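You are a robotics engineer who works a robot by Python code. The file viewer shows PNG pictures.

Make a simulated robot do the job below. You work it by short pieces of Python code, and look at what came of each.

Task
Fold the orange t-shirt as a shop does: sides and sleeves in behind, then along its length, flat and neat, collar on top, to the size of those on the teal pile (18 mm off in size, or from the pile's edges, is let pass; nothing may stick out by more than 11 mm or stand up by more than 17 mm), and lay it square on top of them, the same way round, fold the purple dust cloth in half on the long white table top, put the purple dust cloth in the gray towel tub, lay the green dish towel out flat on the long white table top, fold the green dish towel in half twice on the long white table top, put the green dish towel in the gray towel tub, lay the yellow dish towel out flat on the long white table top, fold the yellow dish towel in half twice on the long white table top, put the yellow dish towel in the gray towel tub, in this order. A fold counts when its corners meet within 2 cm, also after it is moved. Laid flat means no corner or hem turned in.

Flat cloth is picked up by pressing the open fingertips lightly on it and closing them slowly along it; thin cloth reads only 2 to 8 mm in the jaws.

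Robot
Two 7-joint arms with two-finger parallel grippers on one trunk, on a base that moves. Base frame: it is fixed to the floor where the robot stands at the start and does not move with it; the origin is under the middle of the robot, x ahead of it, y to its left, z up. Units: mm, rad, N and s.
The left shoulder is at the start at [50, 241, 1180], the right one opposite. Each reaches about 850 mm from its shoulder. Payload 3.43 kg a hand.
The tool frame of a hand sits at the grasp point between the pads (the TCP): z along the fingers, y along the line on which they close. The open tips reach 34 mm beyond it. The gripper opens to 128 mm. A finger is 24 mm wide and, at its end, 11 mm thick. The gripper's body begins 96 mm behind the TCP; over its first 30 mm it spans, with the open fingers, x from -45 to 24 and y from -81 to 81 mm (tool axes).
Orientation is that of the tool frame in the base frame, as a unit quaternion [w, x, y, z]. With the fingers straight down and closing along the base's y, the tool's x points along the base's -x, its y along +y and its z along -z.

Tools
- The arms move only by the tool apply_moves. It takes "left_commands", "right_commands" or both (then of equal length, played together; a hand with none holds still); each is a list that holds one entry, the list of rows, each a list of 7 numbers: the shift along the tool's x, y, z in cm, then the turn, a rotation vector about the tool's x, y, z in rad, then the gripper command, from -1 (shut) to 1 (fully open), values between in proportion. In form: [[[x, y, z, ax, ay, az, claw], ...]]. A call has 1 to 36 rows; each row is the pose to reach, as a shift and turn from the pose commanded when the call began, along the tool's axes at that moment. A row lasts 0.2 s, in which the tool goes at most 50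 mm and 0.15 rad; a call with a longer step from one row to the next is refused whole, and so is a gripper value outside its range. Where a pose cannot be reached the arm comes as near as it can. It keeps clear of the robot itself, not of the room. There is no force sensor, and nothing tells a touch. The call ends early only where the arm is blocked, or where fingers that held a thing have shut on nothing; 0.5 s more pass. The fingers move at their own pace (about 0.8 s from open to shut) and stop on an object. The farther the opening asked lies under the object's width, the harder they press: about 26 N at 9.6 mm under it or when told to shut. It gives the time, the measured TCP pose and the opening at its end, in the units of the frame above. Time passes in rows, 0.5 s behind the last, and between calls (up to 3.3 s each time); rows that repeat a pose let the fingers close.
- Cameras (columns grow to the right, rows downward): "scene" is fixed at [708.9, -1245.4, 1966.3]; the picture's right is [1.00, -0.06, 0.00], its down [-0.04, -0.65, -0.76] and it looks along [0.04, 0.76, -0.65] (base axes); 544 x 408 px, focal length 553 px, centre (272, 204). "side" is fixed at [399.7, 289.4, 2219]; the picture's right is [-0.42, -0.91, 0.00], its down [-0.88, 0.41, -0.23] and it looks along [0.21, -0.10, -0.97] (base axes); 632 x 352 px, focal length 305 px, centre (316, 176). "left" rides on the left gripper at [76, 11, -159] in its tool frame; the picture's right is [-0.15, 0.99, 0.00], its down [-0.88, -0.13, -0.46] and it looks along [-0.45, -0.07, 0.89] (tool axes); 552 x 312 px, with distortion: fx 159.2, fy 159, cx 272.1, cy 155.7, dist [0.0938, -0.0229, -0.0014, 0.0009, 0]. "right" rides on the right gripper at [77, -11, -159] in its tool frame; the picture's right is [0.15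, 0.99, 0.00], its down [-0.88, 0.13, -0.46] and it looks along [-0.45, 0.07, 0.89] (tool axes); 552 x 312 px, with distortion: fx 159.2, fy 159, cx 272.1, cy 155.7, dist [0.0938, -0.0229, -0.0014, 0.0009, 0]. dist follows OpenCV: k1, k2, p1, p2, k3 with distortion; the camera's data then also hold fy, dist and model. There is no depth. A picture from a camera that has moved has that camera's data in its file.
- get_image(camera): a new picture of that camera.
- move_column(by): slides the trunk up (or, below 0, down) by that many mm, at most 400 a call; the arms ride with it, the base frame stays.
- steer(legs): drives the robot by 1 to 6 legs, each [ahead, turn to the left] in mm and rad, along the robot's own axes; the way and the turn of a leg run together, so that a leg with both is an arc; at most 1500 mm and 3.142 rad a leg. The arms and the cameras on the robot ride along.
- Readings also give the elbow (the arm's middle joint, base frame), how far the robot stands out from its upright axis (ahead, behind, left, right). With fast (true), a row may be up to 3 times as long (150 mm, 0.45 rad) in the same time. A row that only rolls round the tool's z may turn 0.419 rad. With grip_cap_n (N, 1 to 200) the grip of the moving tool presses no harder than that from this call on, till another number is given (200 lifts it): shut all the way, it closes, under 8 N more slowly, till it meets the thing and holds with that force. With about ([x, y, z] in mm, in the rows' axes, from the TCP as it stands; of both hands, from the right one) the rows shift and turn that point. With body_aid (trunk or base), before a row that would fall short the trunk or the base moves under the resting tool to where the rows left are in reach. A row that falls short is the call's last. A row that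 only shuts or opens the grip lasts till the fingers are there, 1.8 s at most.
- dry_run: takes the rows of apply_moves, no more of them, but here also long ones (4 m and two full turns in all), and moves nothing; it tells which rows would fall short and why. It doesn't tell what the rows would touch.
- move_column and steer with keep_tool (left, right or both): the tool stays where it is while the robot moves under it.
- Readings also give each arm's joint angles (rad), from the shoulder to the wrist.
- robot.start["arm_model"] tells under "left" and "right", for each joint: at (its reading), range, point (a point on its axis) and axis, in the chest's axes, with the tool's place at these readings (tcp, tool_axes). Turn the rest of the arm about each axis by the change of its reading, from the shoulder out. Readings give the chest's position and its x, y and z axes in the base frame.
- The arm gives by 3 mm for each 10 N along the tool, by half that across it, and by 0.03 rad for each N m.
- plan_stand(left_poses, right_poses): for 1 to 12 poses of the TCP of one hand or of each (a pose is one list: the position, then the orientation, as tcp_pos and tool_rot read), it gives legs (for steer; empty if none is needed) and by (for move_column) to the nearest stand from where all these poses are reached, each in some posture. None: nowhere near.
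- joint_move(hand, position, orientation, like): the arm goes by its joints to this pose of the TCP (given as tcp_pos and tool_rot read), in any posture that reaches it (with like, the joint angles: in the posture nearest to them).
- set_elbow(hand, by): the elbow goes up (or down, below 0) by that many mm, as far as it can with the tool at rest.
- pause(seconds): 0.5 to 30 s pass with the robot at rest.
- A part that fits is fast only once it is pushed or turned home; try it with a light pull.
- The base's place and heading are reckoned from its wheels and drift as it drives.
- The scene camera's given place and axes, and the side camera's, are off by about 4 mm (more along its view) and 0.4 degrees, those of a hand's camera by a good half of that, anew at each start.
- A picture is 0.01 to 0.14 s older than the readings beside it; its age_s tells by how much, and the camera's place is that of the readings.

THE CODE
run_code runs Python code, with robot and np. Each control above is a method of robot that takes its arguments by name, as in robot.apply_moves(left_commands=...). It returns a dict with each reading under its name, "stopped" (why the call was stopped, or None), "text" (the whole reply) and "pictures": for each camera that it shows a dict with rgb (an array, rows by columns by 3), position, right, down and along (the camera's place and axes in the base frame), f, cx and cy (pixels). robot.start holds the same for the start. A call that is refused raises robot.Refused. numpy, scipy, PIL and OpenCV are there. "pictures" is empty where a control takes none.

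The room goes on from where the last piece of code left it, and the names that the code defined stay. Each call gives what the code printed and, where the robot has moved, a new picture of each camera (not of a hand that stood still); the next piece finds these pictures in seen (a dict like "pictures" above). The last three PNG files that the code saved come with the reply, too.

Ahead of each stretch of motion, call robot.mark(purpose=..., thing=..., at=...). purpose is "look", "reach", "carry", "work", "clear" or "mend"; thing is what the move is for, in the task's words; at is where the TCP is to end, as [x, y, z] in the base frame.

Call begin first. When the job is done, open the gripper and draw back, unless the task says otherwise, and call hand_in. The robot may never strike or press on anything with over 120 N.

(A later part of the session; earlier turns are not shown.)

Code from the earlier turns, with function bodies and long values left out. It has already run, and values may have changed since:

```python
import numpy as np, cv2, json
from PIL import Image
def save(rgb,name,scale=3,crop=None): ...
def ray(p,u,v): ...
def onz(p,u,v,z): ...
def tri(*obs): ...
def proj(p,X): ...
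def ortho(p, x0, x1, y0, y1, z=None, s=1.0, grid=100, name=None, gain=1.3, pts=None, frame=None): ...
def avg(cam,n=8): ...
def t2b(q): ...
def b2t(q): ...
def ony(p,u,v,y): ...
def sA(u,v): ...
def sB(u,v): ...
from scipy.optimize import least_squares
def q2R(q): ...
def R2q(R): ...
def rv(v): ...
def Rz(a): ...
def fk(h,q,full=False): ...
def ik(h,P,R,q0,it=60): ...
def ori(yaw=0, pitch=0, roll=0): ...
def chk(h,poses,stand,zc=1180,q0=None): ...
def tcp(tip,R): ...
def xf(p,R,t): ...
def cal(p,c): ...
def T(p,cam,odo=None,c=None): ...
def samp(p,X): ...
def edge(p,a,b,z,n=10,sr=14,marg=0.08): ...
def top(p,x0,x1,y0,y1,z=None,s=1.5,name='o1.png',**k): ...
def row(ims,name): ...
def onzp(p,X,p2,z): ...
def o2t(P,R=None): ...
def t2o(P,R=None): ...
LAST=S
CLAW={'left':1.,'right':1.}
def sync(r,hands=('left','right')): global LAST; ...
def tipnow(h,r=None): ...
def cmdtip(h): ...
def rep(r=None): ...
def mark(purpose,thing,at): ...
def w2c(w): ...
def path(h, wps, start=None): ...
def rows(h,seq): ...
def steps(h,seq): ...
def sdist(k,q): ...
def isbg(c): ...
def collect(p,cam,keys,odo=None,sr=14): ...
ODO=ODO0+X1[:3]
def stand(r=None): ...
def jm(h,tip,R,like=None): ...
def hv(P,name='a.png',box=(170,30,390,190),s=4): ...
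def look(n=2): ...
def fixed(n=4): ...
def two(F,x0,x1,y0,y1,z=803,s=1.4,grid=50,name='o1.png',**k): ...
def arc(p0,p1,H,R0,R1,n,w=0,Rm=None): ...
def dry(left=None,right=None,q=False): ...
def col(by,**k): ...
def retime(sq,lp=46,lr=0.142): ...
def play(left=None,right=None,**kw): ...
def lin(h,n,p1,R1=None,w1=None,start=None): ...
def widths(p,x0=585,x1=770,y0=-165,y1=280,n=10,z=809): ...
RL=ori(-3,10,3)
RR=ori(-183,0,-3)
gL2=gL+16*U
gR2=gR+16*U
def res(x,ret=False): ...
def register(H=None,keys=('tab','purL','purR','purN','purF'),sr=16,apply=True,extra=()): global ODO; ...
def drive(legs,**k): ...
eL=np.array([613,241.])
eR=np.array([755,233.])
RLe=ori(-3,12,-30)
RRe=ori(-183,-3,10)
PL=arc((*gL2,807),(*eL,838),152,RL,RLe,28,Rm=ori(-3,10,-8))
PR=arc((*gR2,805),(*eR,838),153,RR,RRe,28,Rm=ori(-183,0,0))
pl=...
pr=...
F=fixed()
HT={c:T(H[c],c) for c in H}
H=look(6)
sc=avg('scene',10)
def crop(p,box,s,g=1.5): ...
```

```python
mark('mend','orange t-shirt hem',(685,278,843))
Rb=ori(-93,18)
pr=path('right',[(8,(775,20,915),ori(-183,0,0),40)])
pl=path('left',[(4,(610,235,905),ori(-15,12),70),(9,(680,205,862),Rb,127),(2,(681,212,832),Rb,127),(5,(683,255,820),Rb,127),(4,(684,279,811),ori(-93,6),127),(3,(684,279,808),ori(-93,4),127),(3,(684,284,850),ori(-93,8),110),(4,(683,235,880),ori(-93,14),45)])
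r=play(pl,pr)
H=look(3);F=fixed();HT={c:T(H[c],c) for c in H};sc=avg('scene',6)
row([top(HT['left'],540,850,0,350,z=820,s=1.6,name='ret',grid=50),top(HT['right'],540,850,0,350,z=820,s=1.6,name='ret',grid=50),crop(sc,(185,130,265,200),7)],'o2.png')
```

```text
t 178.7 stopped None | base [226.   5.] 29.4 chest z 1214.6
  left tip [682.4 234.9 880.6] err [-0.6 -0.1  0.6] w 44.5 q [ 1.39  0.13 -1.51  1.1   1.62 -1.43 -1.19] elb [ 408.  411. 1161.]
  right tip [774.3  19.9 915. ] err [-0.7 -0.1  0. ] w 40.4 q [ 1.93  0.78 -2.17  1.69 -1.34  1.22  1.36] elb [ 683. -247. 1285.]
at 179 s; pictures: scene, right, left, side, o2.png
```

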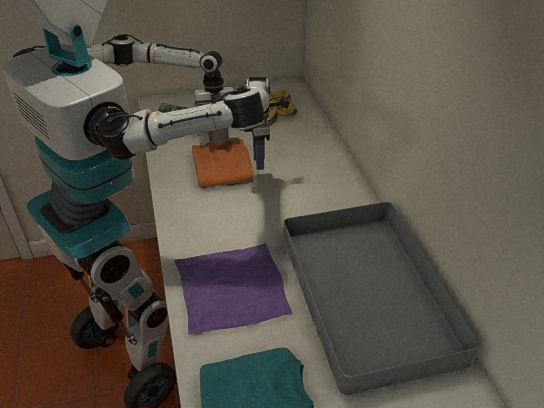

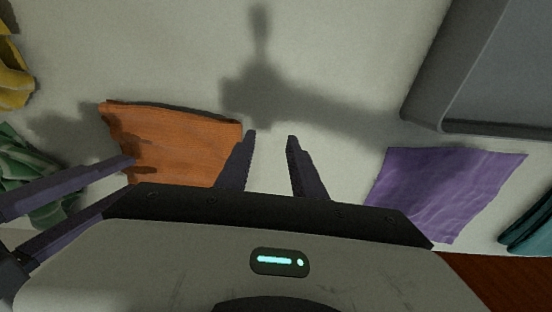

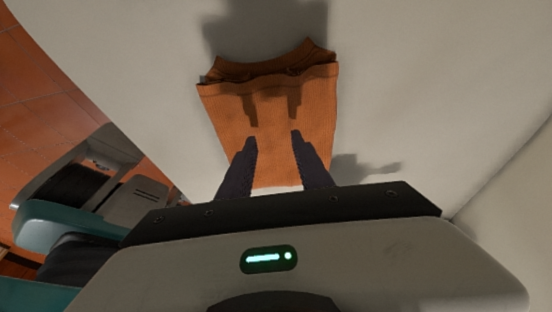

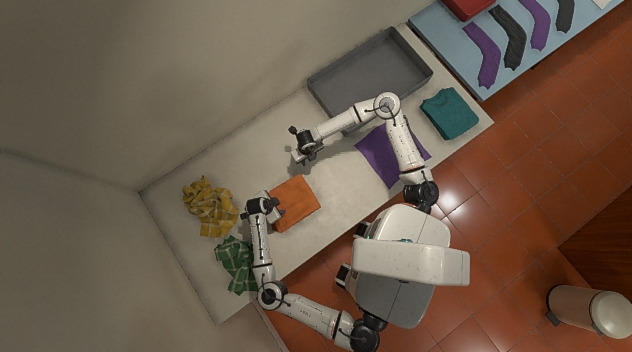

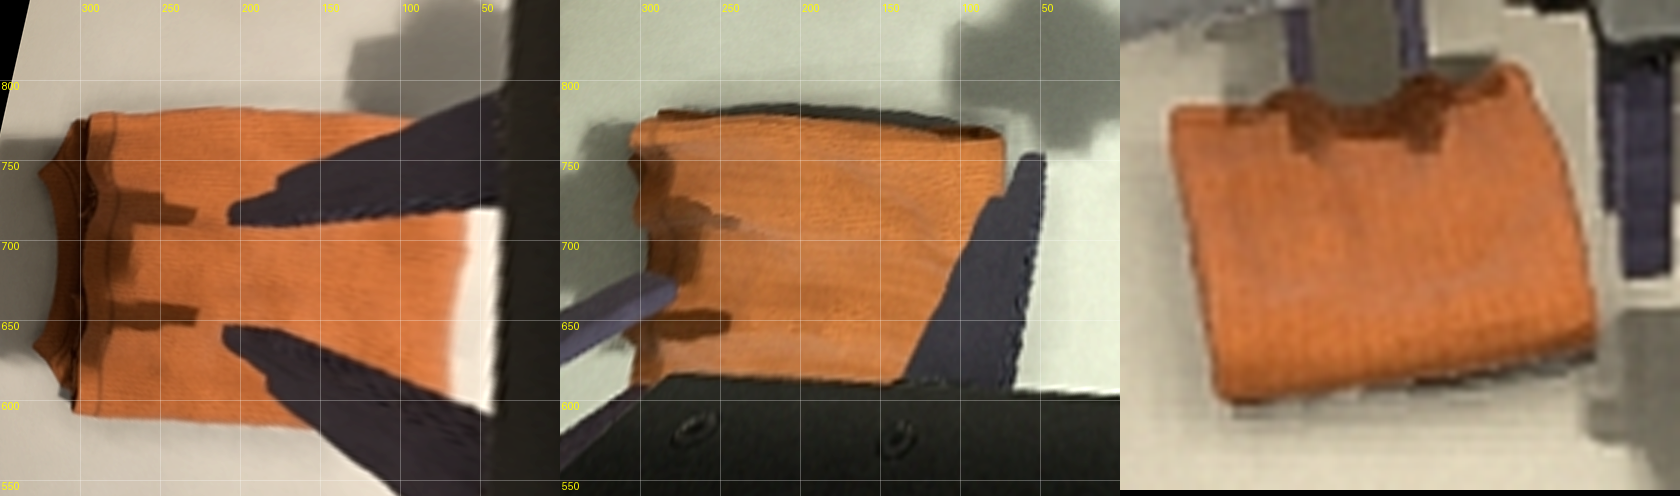

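```python
mark('reach','orange t-shirt fold',(750,80,840))
r=drive([[0,-0.60]])
H=look(4);register(H);rep()
F=fixed(6);HT={c:T(H[c],c) for c in H}
row([top(F['side'],540,850,0,350,z=815,s=1.6,name='ret',grid=50),top(F['scene'],540,850,0,350,z=815,s=1.6,name='ret',grid=50),top(HT['left'],540,850,0,350,z=815,s=1.6,name='ret',grid=50)],'o1.png')
for n,p in (('side',F['side']),('left',HT['left'])): print(n,edge(p,(590,75),(765,68),815,n=6,sr=18)[:,:2].round(1).tolist())
```

```text
t 181.1 stopped None | base [227.   7.] -4.9 chest z 1214.6
  left tip [731.1 -61.2 880.4] err [0. 0. 0.] w 44.5 q [ 1.39  0.13 -1.51  1.09  1.62 -1.43 -1.2 ] elb [ 603.  239. 1161.]
  right tip [ 685.8 -290.8  914.9] err [0. 0. 0.] w 40.4 q [ 1.93  0.78 -2.16  1.69 -1.34  1.22  1.36] elb [ 459. -459. 1285.]
register n [4, 29] base shift [ 1.3 -2.6] turn deg 0.74 rms 1.94
t 181.1 stopped None | base [229.   4.] -4.2 chest z 1214.6
  left tip [733.2 -57.3 880.4] err [0. 0. 0.] w 44.5 q [ 1.39  0.13 -1.51  1.09  1.62 -1.43 -1.2 ] elb [ 601.  241. 1161.]
  right tip [ 690.8 -287.5  914.9] err [0. 0. 0.] w 40.4 q [ 1.93  0.78 -2.16  1.69 -1.34  1.22  1.36] elb [ 467. -459. 1285.]
side [[604.3, 81.1], [633.6, 78.5], [662.9, 75.5], [692.3, 73.3], [721.7, 73.2], [750.5, 55.8]]
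left [[604.2, 79.5], [633.5, 76.8], [662.9, 75.0], [692.3, 73.3], [721.7, 72.6], [750.5, 56.2]]
at 181 s; pictures: scene, right, left, side, o1.png
```

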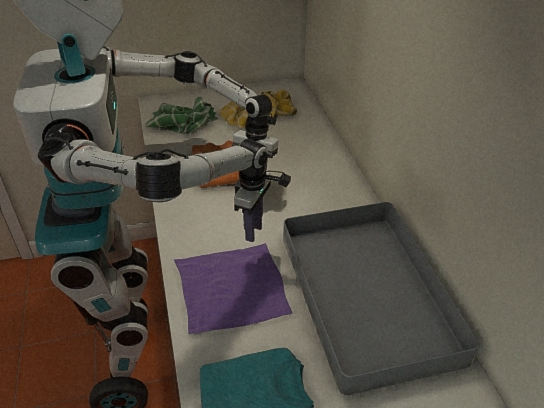

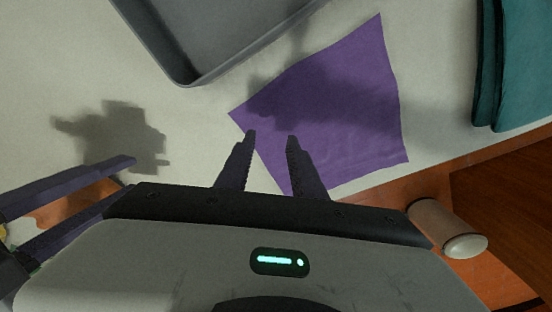

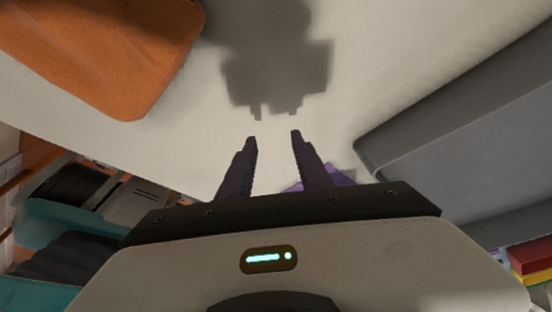

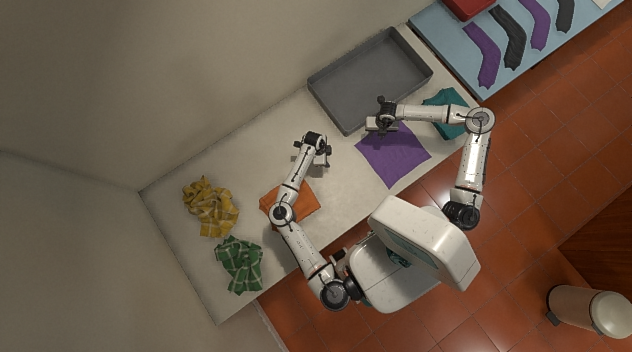

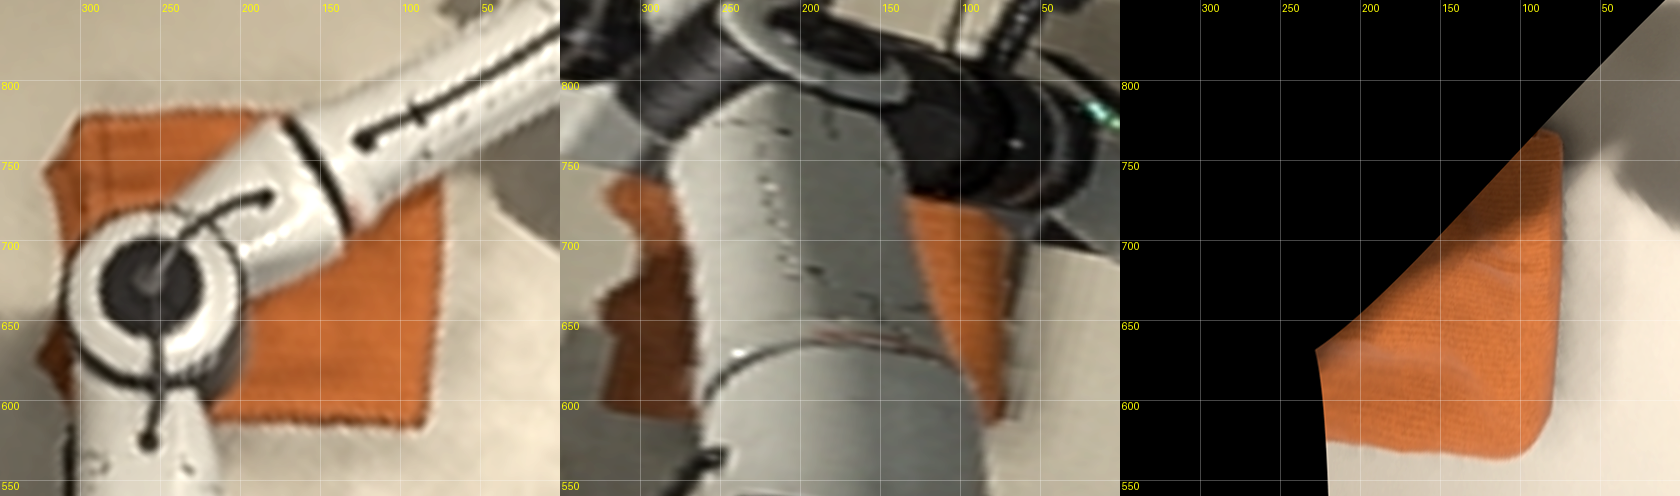

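```python
AY=np.radians(-2.8);U3=np.array([-np.sin(AY),np.cos(AY),0])
def foldpose(I,w,lean,h=9.0,thmax=26):
    th=min(np.radians(thmax),np.arcsin(min(1,h/(w+11))))
    R=Rz(AY)@rv([th,0,0])@ori(180,lean);d=np.cos(th)*U3+np.array([0,0,np.sin(th)])
    return (np.array(I,float)-max(w,7)/2*d,R,w)
IL=np.array([752,73+27,808.5]);IR=np.array([605,81+27,811.5])
cL,RL,_=foldpose(IL,37,0);cR,RR,_=foldpose(IR,37,-15)
mark('reach','orange t-shirt fold',cL+[0,0,34])
pl=path('left',[(9,(750,45,875),Rz(AY)@rv([0.15,0,0])@ori(-168,0),38),(5,cL+[0,-1,42],RL,37),(4,cL,RL,37),(1,None,None,None)])
pr=path('right',[(9,(600,0,890),Rz(AY)@rv([0.15,0,0])@ori(-188,-15),38),(5,cR+[0,-1,42],RR,37),(4,cR,RR,37),(1,None,None,None)])
r=play(pl,pr)
hv(look(),box=(190,70,360,190),s=4)
```

```text
t 184.9 stopped None | base [229.   4.] -4.2 chest z 1215.6
  left tip [751.4  81.1 806.5] err [ 0.2 -0.7  1.5] w 38.7 q [ 1.38  0.25 -1.75  1.23  1.38 -1.46 -2.09] elb [ 598.  277. 1154.]
  right tip [604.1  89.8 808.7] err [-0.  -0.   0.7] w 37.4 q [ 1.63 -0.12 -2.12  1.76 -1.99  0.94  2.09] elb [ 570. -207. 1224.]
at 187 s; pictures: scene, right, left, side, a.png
```

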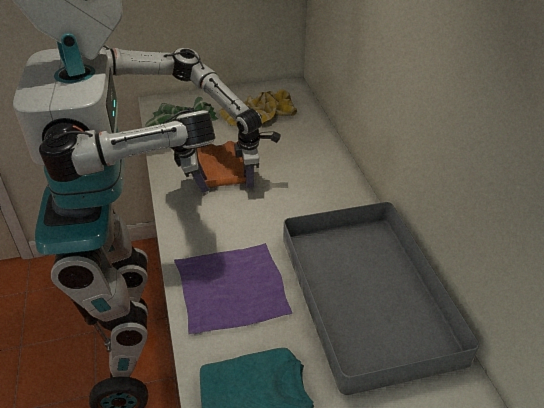

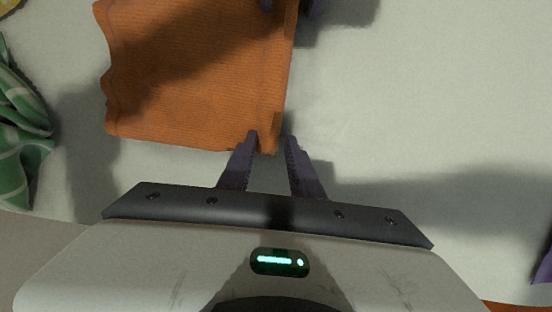

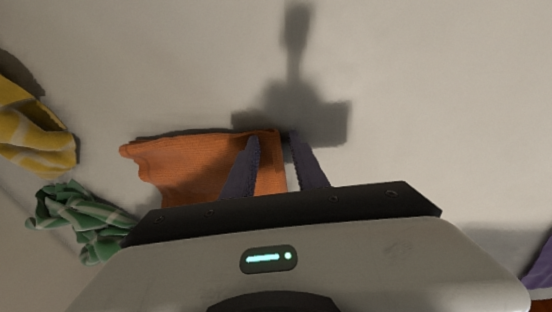

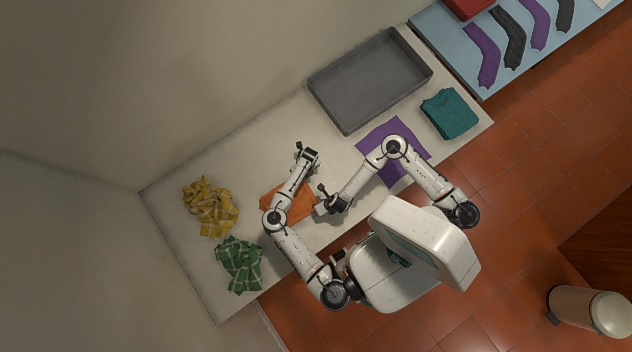

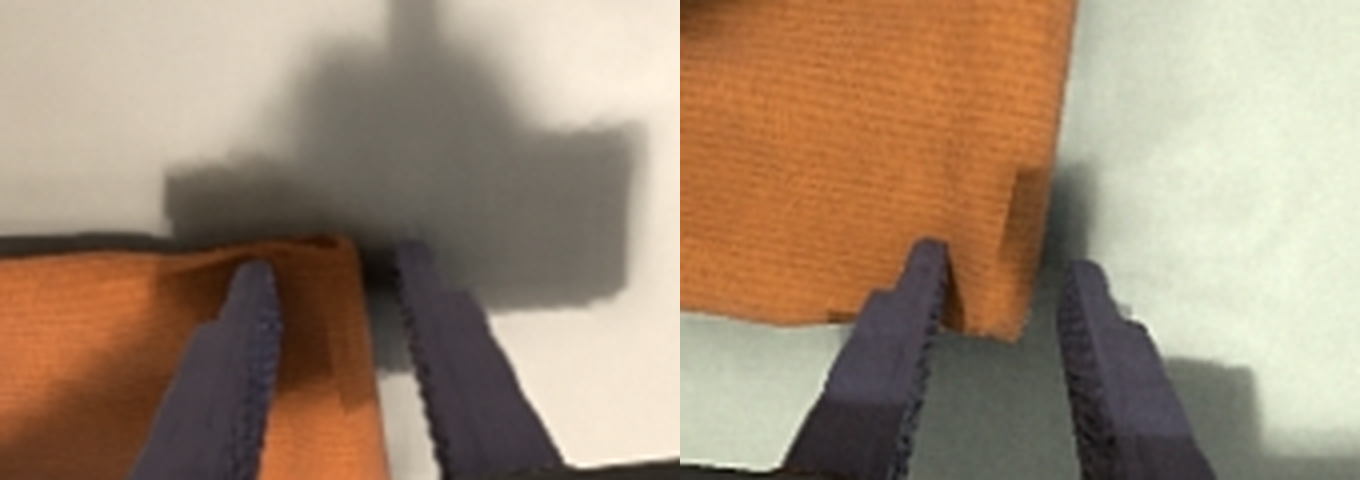

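```python
mark('carry','orange t-shirt',(752,95,843))
IL[2]=808;IR[2]=810
ws=[35,31,27,23,19,15,11,7,3,0,0,0]
pl=[foldpose(IL,max(w,7),0,h=10,thmax=27)[:2]+(w,) for w in ws];pr=[foldpose(IR,max(w,7),-15,h=10,thmax=27)[:2]+(w,) for w in ws]
r=play(pl,pr)
hv(look(),box=(190,70,360,190),s=4)
```

```text
t 190.6 stopped None | base [229.   4.] -4.2 chest z 1213.6
  left tip [752.   95.3 808.1] err [ 0.1 -1.6  1.7] w 8.8 q [ 1.38  0.04 -1.85  1.03  1.32 -1.64 -2.07] elb [ 598.  214. 1149.]
  right tip [605.8 105.2 810.7] err [1.  0.3 2.3] w 7.3 q [ 1.53  0.08 -2.12  1.88 -2.37  0.76  2.27] elb [ 569. -268. 1191.]
at 191 s; pictures: scene, right, left, side, a.png
```

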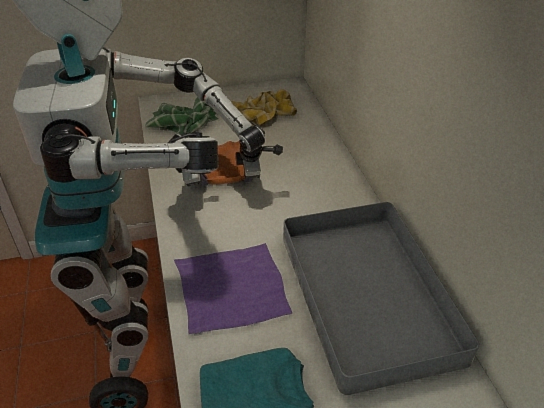

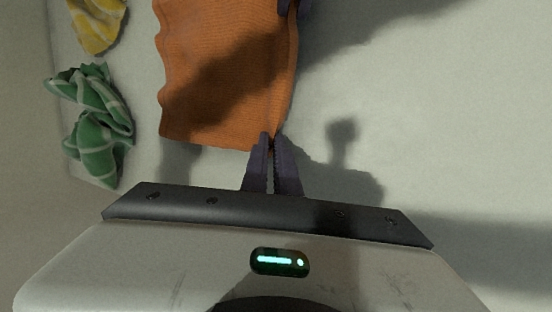

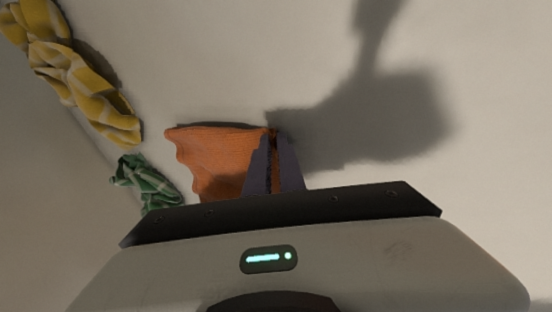

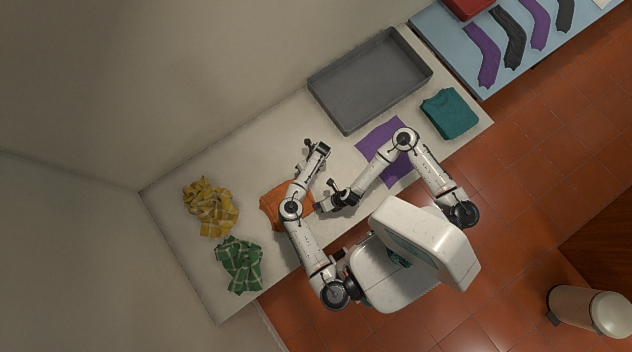

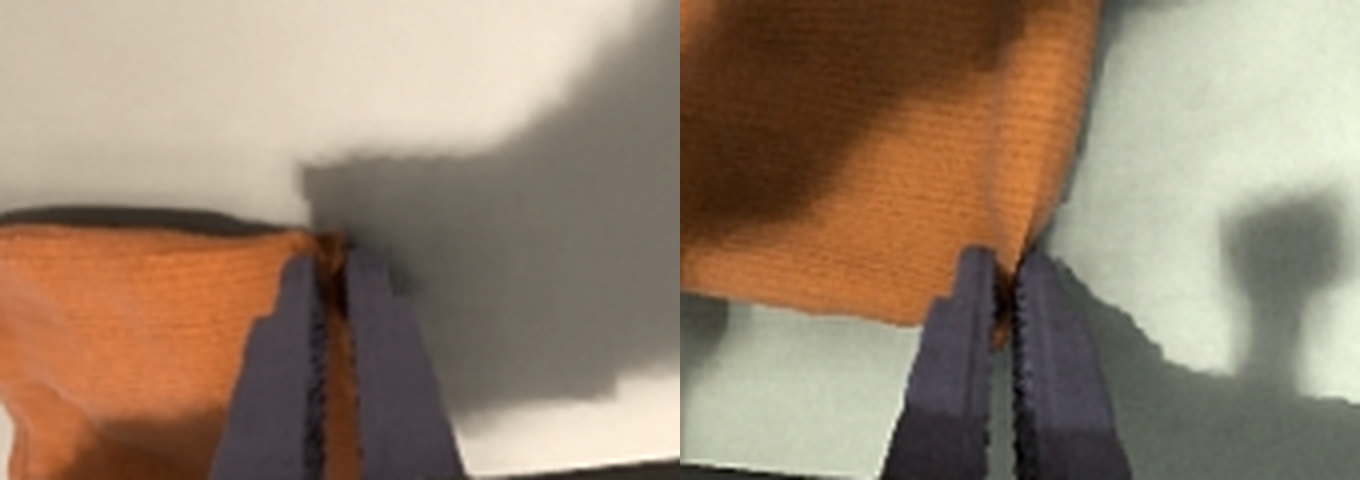

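```python
def setpair(G):
    global PAIR
    (a,Ra),(b,Rb)=cmdtip('left'),cmdtip('right');c=(a+b)/2
    PAIR={'left':(G.T@(a-c),G.T@Ra),'right':(G.T@(b-c),G.T@Rb)};return c
def pairnow():
    a,Ra=cmdtip('left');G=Ra@PAIR['left'][1].T;return a-G@PAIR['left'][0],G
def pairpath(wps,start=None):
    c,G=start or pairnow();s=path('left',wps,start=(c,G,(CLAW['left']+1)*64))
    return [[(p+R@PAIR[h][0],R@PAIR[h][1],w) for p,R,w in s] for h in('left','right')]
def GG(yaw,th): return Rz(np.radians(yaw))@rv([np.radians(th),0,0])
G0=Rz(AY)@rv([np.radians(27),0,0]);c0=setpair(G0)
PAIR['left'][0][:]=PAIR['left'][0];print(c0,PAIR['left'][0],PAIR['right'][0])
mark('carry','orange t-shirt',(680,40,1130))
pl,pr=pairpath([(5,(678,108,870),GG(-2,20),0),(7,(675,105,1010),GG(10,6),0),(6,(672,50,1085),GG(45,0),0),(7,(680,-28,1095),GG(86,-5),0)])
assert dry(pl,pr)
r=play(pl,pr)
sc=avg('scene',6);H=look(2)
row([crop(sc,(160,40,320,220),4),crop(H['left'],(150,40,400,200),3)],'a.png')
```

```text
[678.348 100.885 807.411] [73.608 -0.815 -0.707] [-73.608   0.815   0.707]
left steps (np.float64(22.9), 0.137) right steps (np.float64(23.5), 0.137) every row is in reach
t 196.1 stopped None | base [229.   4.] -4.2 chest z 1214.2
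  left tip [ 686.3   45.5 1093.6] err [ 0.3  0.1 -0.7] w 6.8 q [ 1.87  0.42 -1.48  1.66  1.79 -1.72 -0.31] elb [ 580.  330. 1303.]
  right tip [ 674.5 -101.1 1095.1] err [ 0.5  0.3 -0.6] w 6.6 q [ 1.91  0.63 -1.55  1.78 -1.23  1.45 -0.41] elb [ 494. -423. 1302.]
at 199 s; pictures: scene, right, left, side, a.png
```

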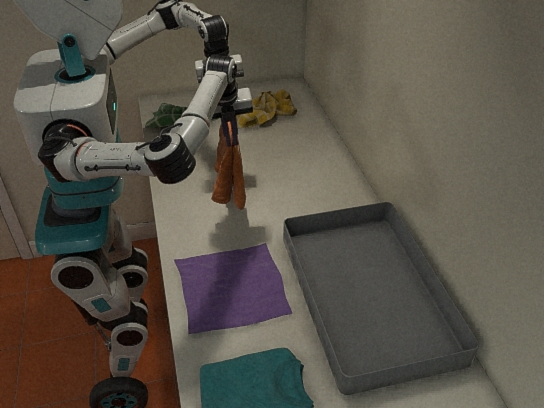

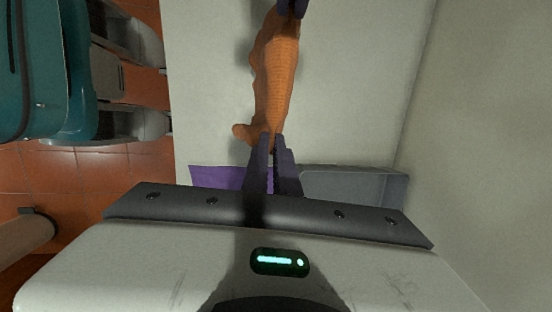

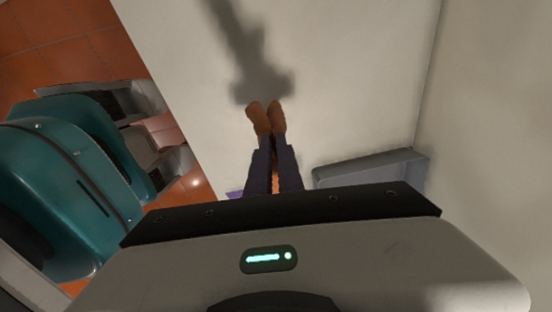

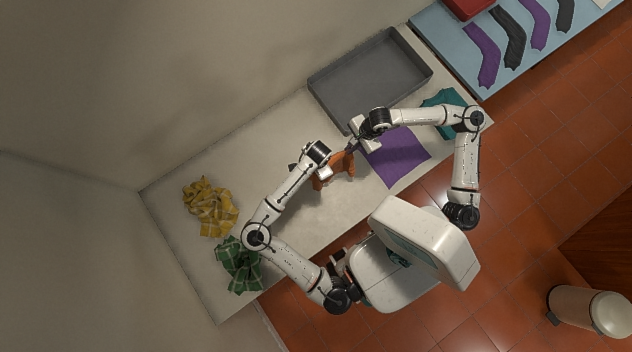

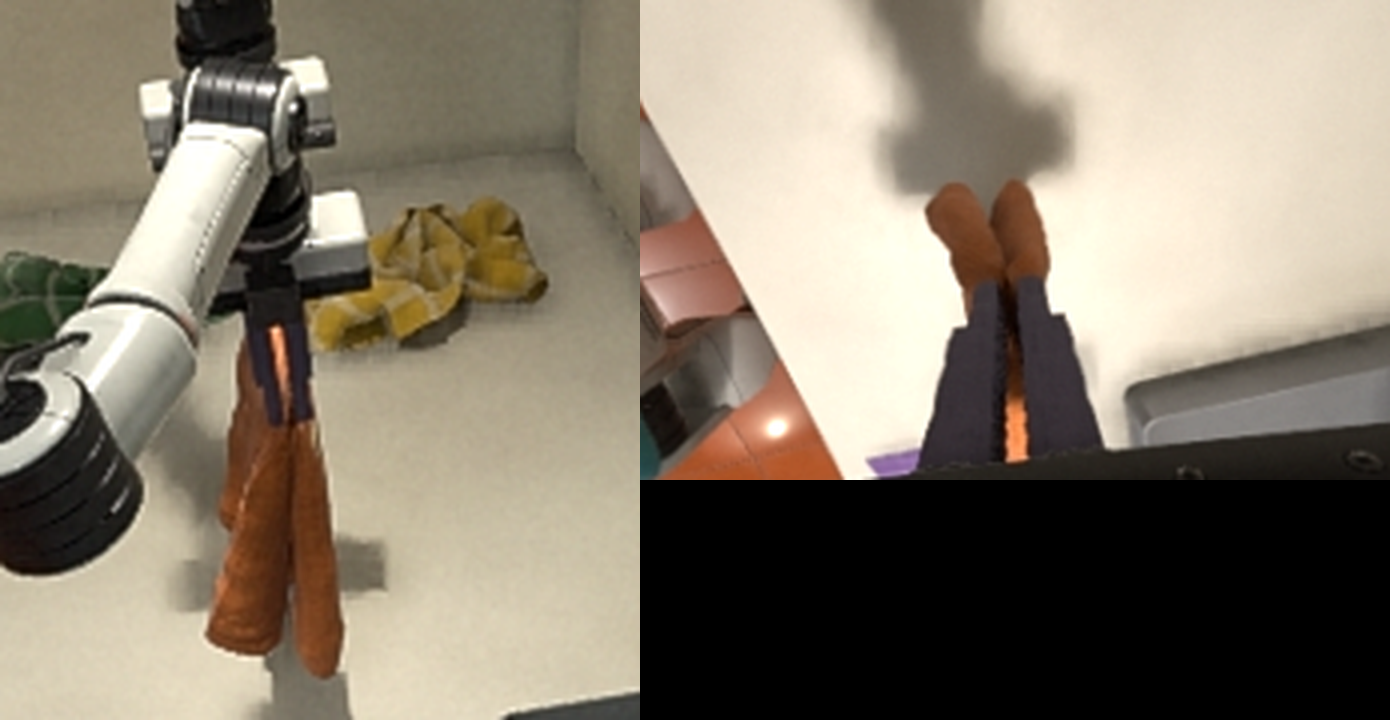

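```python
def simlegs(p,legs):
    x,y,h=p;out=[]
    for a,t in legs:
        c=a if abs(t)<1e-6 else a*np.sin(t/2)/(t/2);x+=c*np.cos(h+t/2);y+=c*np.sin(h+t/2);h+=t;out.append((x,y,h))
    return np.array(out)
def basenow():
    b=LAST['robot x, y, heading'];p=o2t([b[0],b[1],0]);return np.array([p[0],p[1],b[2]+ODO[2]])
b0=basenow();tg=np.array([5,-660,0])
f=lambda x:[[-260,x[0]],[x[1],0],[90,-(x[0]+b0[2]-tg[2])]]
s=least_squares(lambda x:simlegs(b0,f(x))[-1,:2]-tg[:2],[1.4,-550]);legs=f(s.x);print(np.round(legs,2),simlegs(b0,legs).round(2))
mark('carry','orange t-shirt',(456,-660,1130))
r=drive(legs)
H=look(4);register(H,keys=('tab','purL','purR','purN','purF','tabR'),sr=25);rep()
HT={c:T(H[c],c) for c in H};F=fixed()
row([top(p,400,800,-900,-450,z=801,s=1.2,name='ret',grid=50) for p in (F['side'],HT['left'],HT['right'])],'o1.png')
```

```text
[[-260.      1.47]
 [-580.2     0.  ]
 [  90.     -1.4 ]] [[  41.58 -141.78    1.4 ]
 [ -58.43 -713.3     1.4 ]
 [   5.   -660.      0.  ]]
t 209.0 stopped None | base [   4. -659.] -0.9 chest z 1214.2
  left tip [ 456.5 -595.4 1093.8] err [0. 0. 0.] w 6.3 q [ 1.87  0.42 -1.48  1.66  1.79 -1.73 -0.31] elb [ 336. -316. 1303.]
  right tip [ 451.7 -741.7 1095.5] err [0. 0. 0.] w 6.1 q [ 1.91  0.63 -1.55  1.78 -1.23  1.45 -0.41] elb [  289. -1073.  1302.]
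register n [27, 15] base shift [-10.5   2.1] turn deg -0.62 rms 0.98
t 209.0 stopped None | base [  -7. -657.] -1.5 chest z 1214.2
  left tip [ 446.6 -598.1 1093.8] err [0. 0. 0.] w 6.3 q [ 1.87  0.42 -1.48  1.66  1.79 -1.73 -0.31] elb [ 329. -318. 1303.]
  right tip [ 440.3 -744.4 1095.5] err [0. 0. 0.] w 6.1 q [ 1.91  0.63 -1.55  1.78 -1.23  1.45 -0.41] elb [  274. -1074.  1302.]
at 210 s; pictures: scene, right, left, side, o1.png
```

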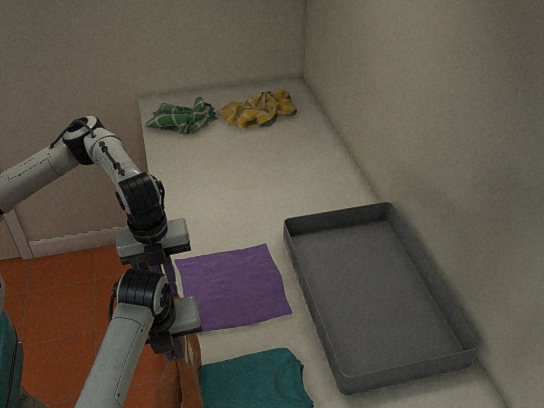

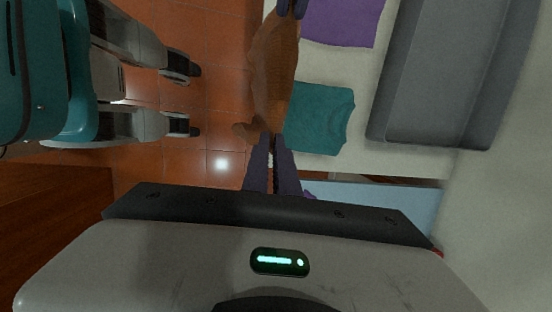

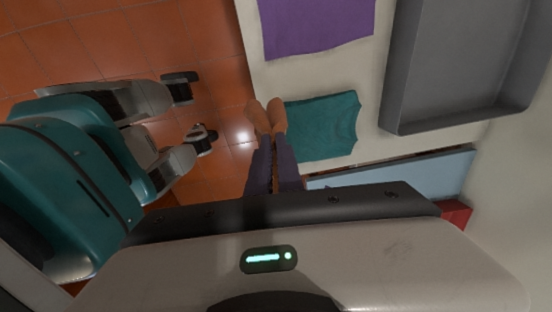

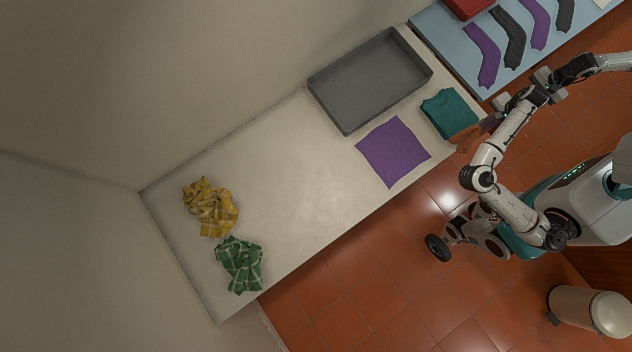

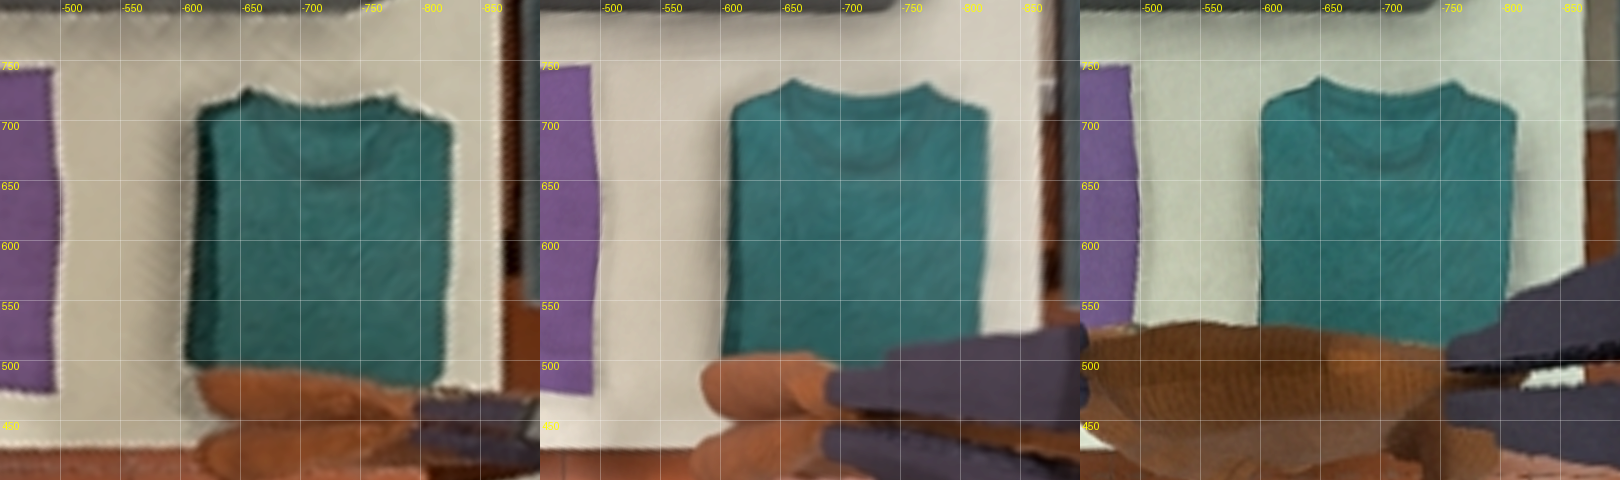

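```python
YC=-700
mark('carry','orange t-shirt',(477,YC,872))
wp=[(7,(600,-690,1098),GG(88.5,-18),0),(6,(718,YC-2,1082),GG(88.5,-31),0),(3,(716,YC-2,1058),GG(88.5,-32),0),(5,(640,YC-1,1012),GG(88.5,-36),0),(6,(565,YC,935),GG(88.5,-43),0),(5,(522,YC,872),GG(88.5,-49),0),(3,(503,YC,854),GG(88.5,-50),0)]
pl,pr=pairpath(wp)
assert dry(pl,pr)
r=play(pl[:21],pr[:21])
sc=avg('scene',4);H=look(2)
row([crop(sc,(130,240,360,408),3),crop(H['left'],(150,20,420,190),3)],'a.png')
```

```text
left steps (np.float64(28.5), 0.047) right steps (np.float64(28.7), 0.047) right hand would fall short: row 32, 33, 34, 35 (row 32: joint 5 at its end (1 is at the shoulder); short by 13.0 mm and 0.017 rad; another posture of the arm reaches the last pose; with body_aid the robot looks for a place from which the rows are in reach)
Traceback (most recent call last):
  File "code64", line 6, in <module>
    assert dry(pl,pr)
           ~~~^^^^^^^
AssertionError
at 210 s; pictures: scene, side
```

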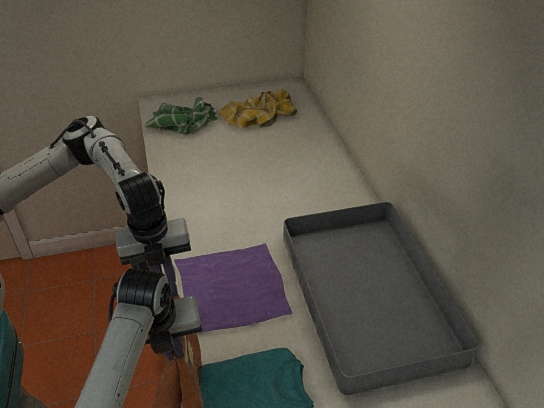

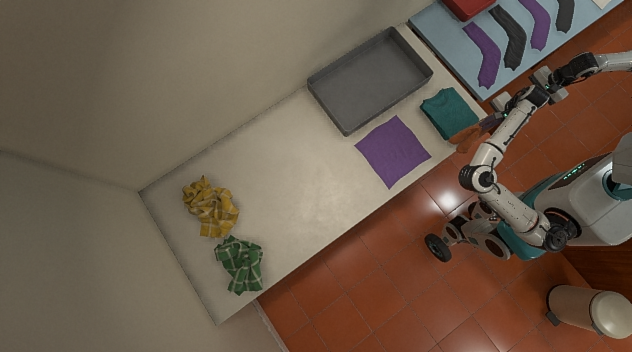

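```python
for th in (45,42,39,36):
    wp=[(7,(600,-690,1098),GG(88.5,-18),0),(6,(718,YC-2,1082),GG(88.5,-31),0),(3,(716,YC-2,1058),GG(88.5,-32),0),(5,(640,YC-1,1012),GG(88.5,-34),0),(6,(565,YC,935),GG(88.5,-(34+th)/2),0),(5,(522,YC,872),GG(88.5,-th),0),(3,(503,YC,854),GG(88.5,-th),0)]
    pl,pr=pairpath(wp+[(1,(485,YC,848),GG(88.5,-th),0)])
    if dry(pl,pr,q=True): break
print(th);TH=th
pl,pr=pairpath(wp)
r=play(pl[:21],pr[:21])
sc=avg('scene',4);H=look(2)
row([crop(sc,(130,240,360,408),3),crop(H['left'],(150,20,420,190),3)],'a.png')
```

```text
right hand would fall short: row 35, 36 (row 35: joint 5 at its end (1 is at the shoulder); short by 6.0 mm and 0.0 rad; another posture of the arm reaches the last pose; with body_aid the robot looks for a place from which the rows are in reach)
42
t 214.5 stopped None | base [  -7. -657.] -1.5 chest z 1213.5
  left tip [ 642.4 -627.1 1011.2] err [-0.6  0.3 -0.7] w 6.1 q [ 1.72  0.28 -1.72  1.42  1.18 -1.26 -0.34] elb [ 351. -360. 1257.]
  right tip [ 637.3 -774.5 1012.2] err [0.3 0.1 0.1] w 5.2 q [ 1.7   0.6  -1.71  1.57 -1.82  0.95 -0.58] elb [  292. -1067.  1246.]
at 215 s; pictures: scene, right, left, side, a.png
```

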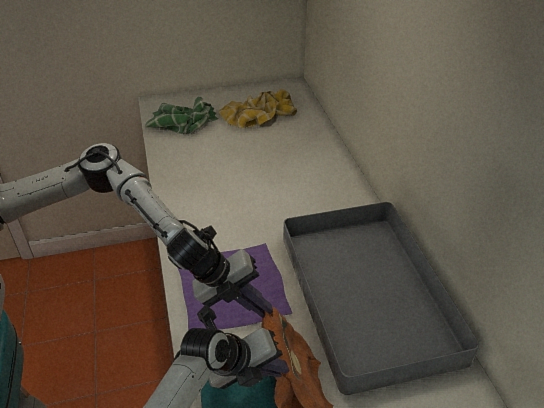

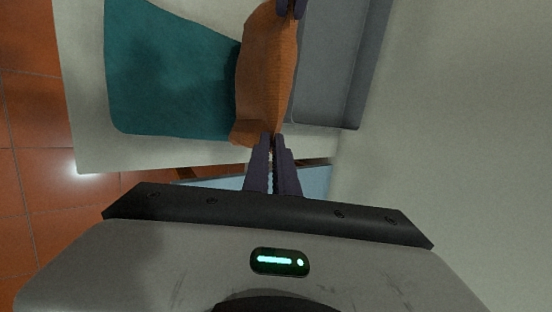

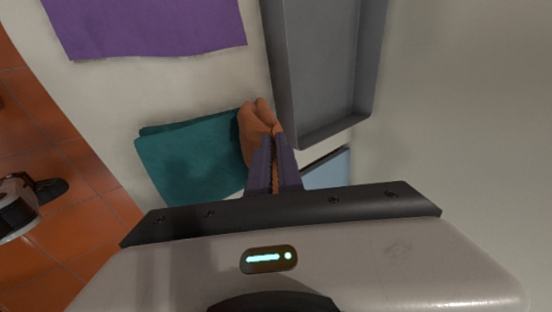

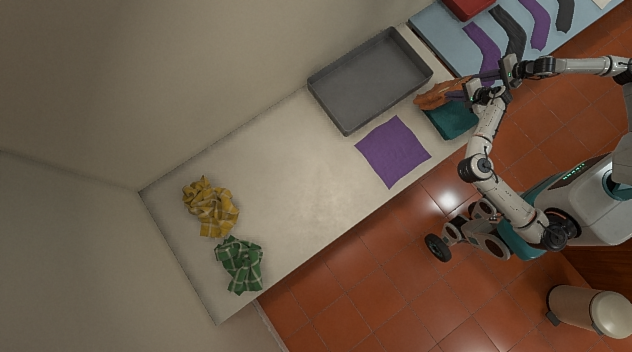

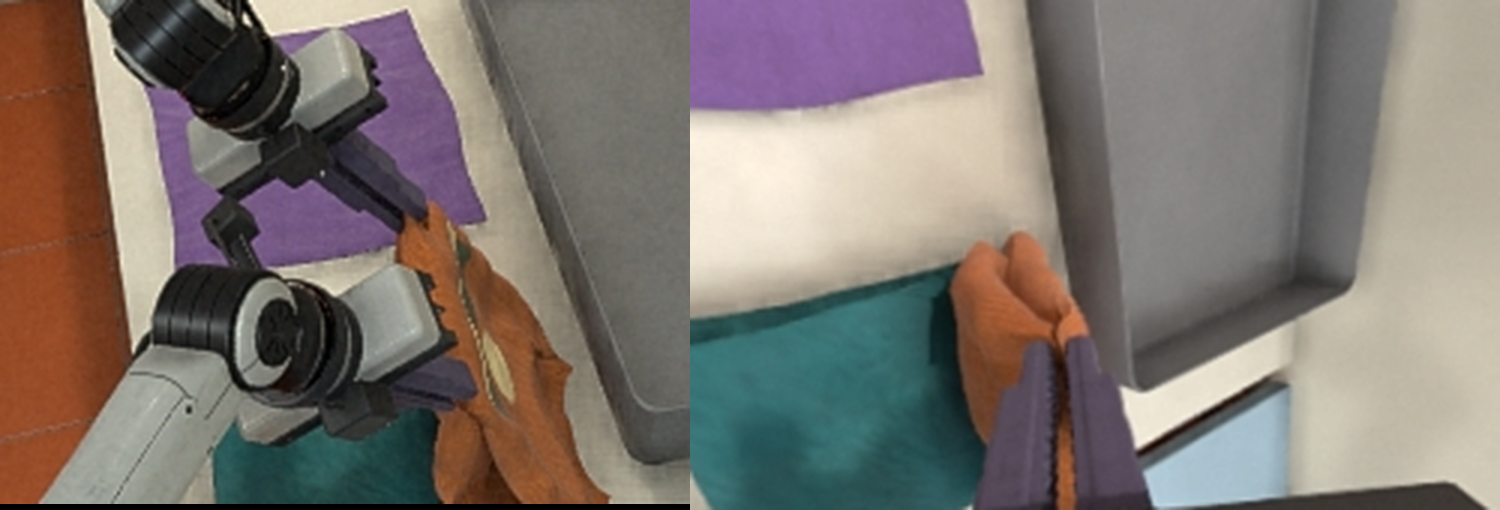

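```python
r=play(pl[21:],pr[21:])
H=look(3);F=fixed();HT={c:T(H[c],c) for c in H}
row([top(p,430,790,-850,-560,z=845,s=1.5,name='ret',grid=50) for p in (F['side'],F['scene'],HT['left'],HT['right'])],'o1.png')
```

```text
t 218.1 stopped None | base [  -7. -657.] -1.5 chest z 1215.0
  left tip [ 505.9 -626.6  853.8] err [-0.1 -0.2 -0.2] w 6.1 q [ 1.45  0.32 -1.99  1.93  0.55 -1.37  0.35] elb [ 348. -346. 1172.]
  right tip [ 500.5 -773.8  854.1] err [ 0.5 -0.3  0.1] w 5.2 q [ 1.29  0.79 -1.85  2.09 -2.79  0.96  0.09] elb [  247. -1113.  1146.]
at 224 s; pictures: scene, right, left, side, o1.png
```

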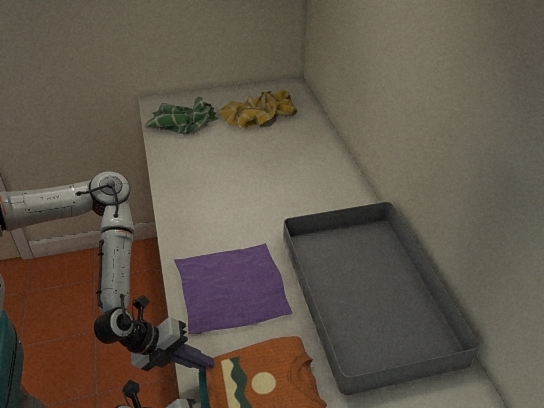

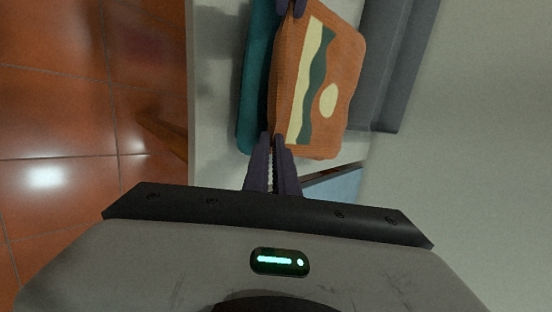

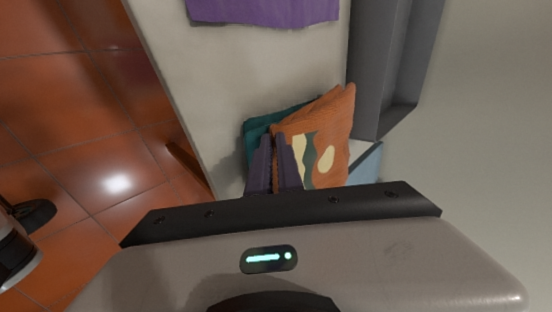

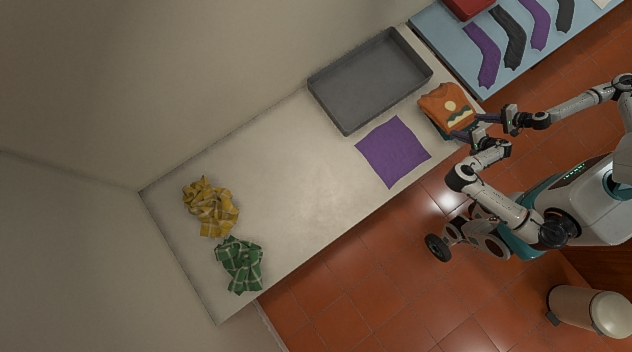

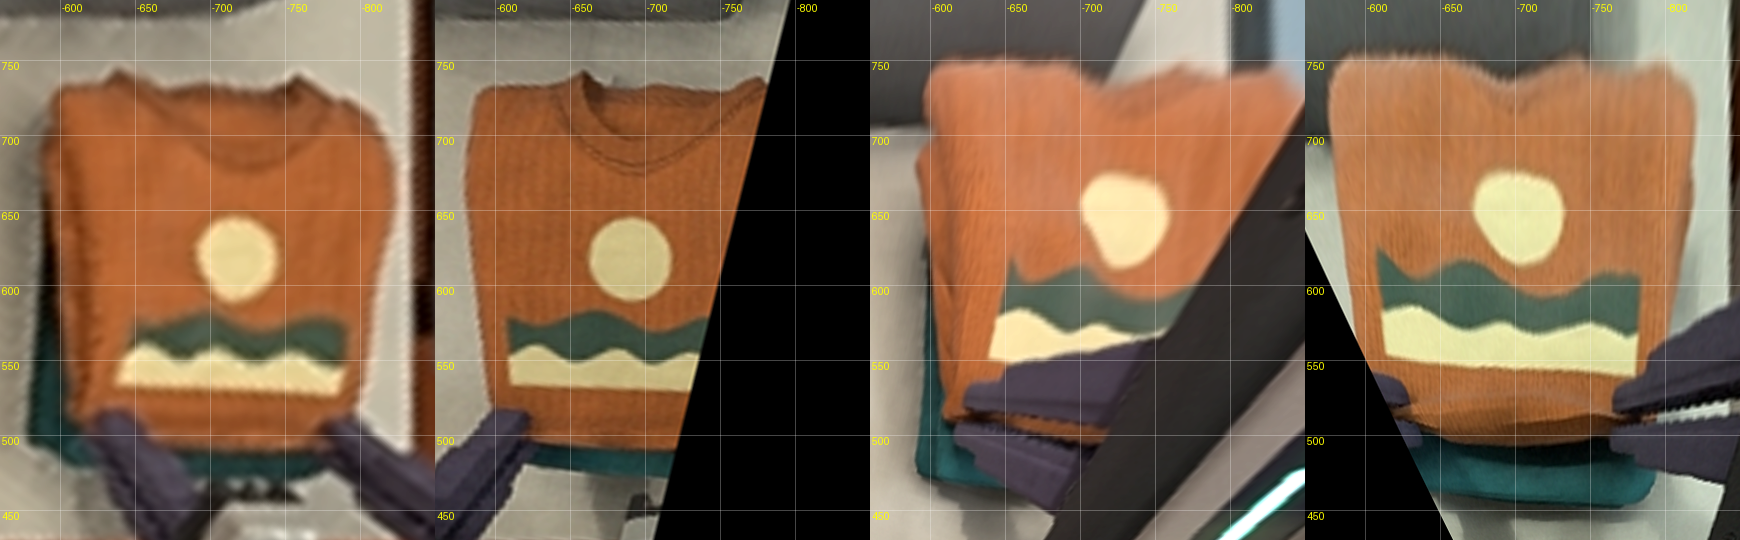

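```python
rep()
mark('carry','orange t-shirt',(461,YC,874))
pl,pr=pairpath([(5,(484,YC-1,848),GG(88.5,-41),0)])
r=play(pl,pr,show=False)
mark('clear','orange t-shirt',(470,YC,990))
c,G=pairnow()
pl,pr=pairpath([(3,c+[-2,0,1],GG(88.5,-41),18),(2,c+[-8,0,6],GG(88.5,-40),30),(4,c+[-34,0,42],GG(88.5,-33),36),(6,c+[10,0,130],GG(88.5,-20),40)])
r=play(pl,pr)
H=look(4);F=fixed(6);HT={c:T(H[c],c) for c in H}
row([top(p,430,790,-850,-560,z=852,s=1.5,name='ret',grid=50) for p in (F['side'],F['scene'],HT['left'],HT['right'])],'o1.png')
```

```text
t 218.1 stopped None | base [  -7. -657.] -1.5 chest z 1215.0
  left tip [ 505.9 -626.6  853.8] err [-0.1 -0.2 -0.2] w 6.1 q [ 1.45  0.32 -1.99  1.93  0.55 -1.37  0.35] elb [ 348. -346. 1172.]
  right tip [ 500.5 -773.8  854.1] err [ 0.5 -0.3  0.1] w 5.2 q [ 1.29  0.79 -1.85  2.09 -2.79  0.96  0.09] elb [  247. -1113.  1146.]
t 234.7 stopped None | base [  -7. -657.] -1.5 chest z 1214.0
  left tip [ 496.5 -627.7  977.8] err [-0.4 -0.2  0.2] w 39.1 q [ 1.69  0.38 -1.65  1.79  1.32 -1.46 -0.13] elb [ 345. -331. 1247.]
  right tip [ 490.9 -774.9  978.5] err [-0.1 -0.4  0.1] w 39.4 q [ 1.7   0.77 -1.69  1.96 -1.73  1.14 -0.38] elb [  261. -1108.  1241.]
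at 235 s; pictures: scene, right, left, side, o1.png
```

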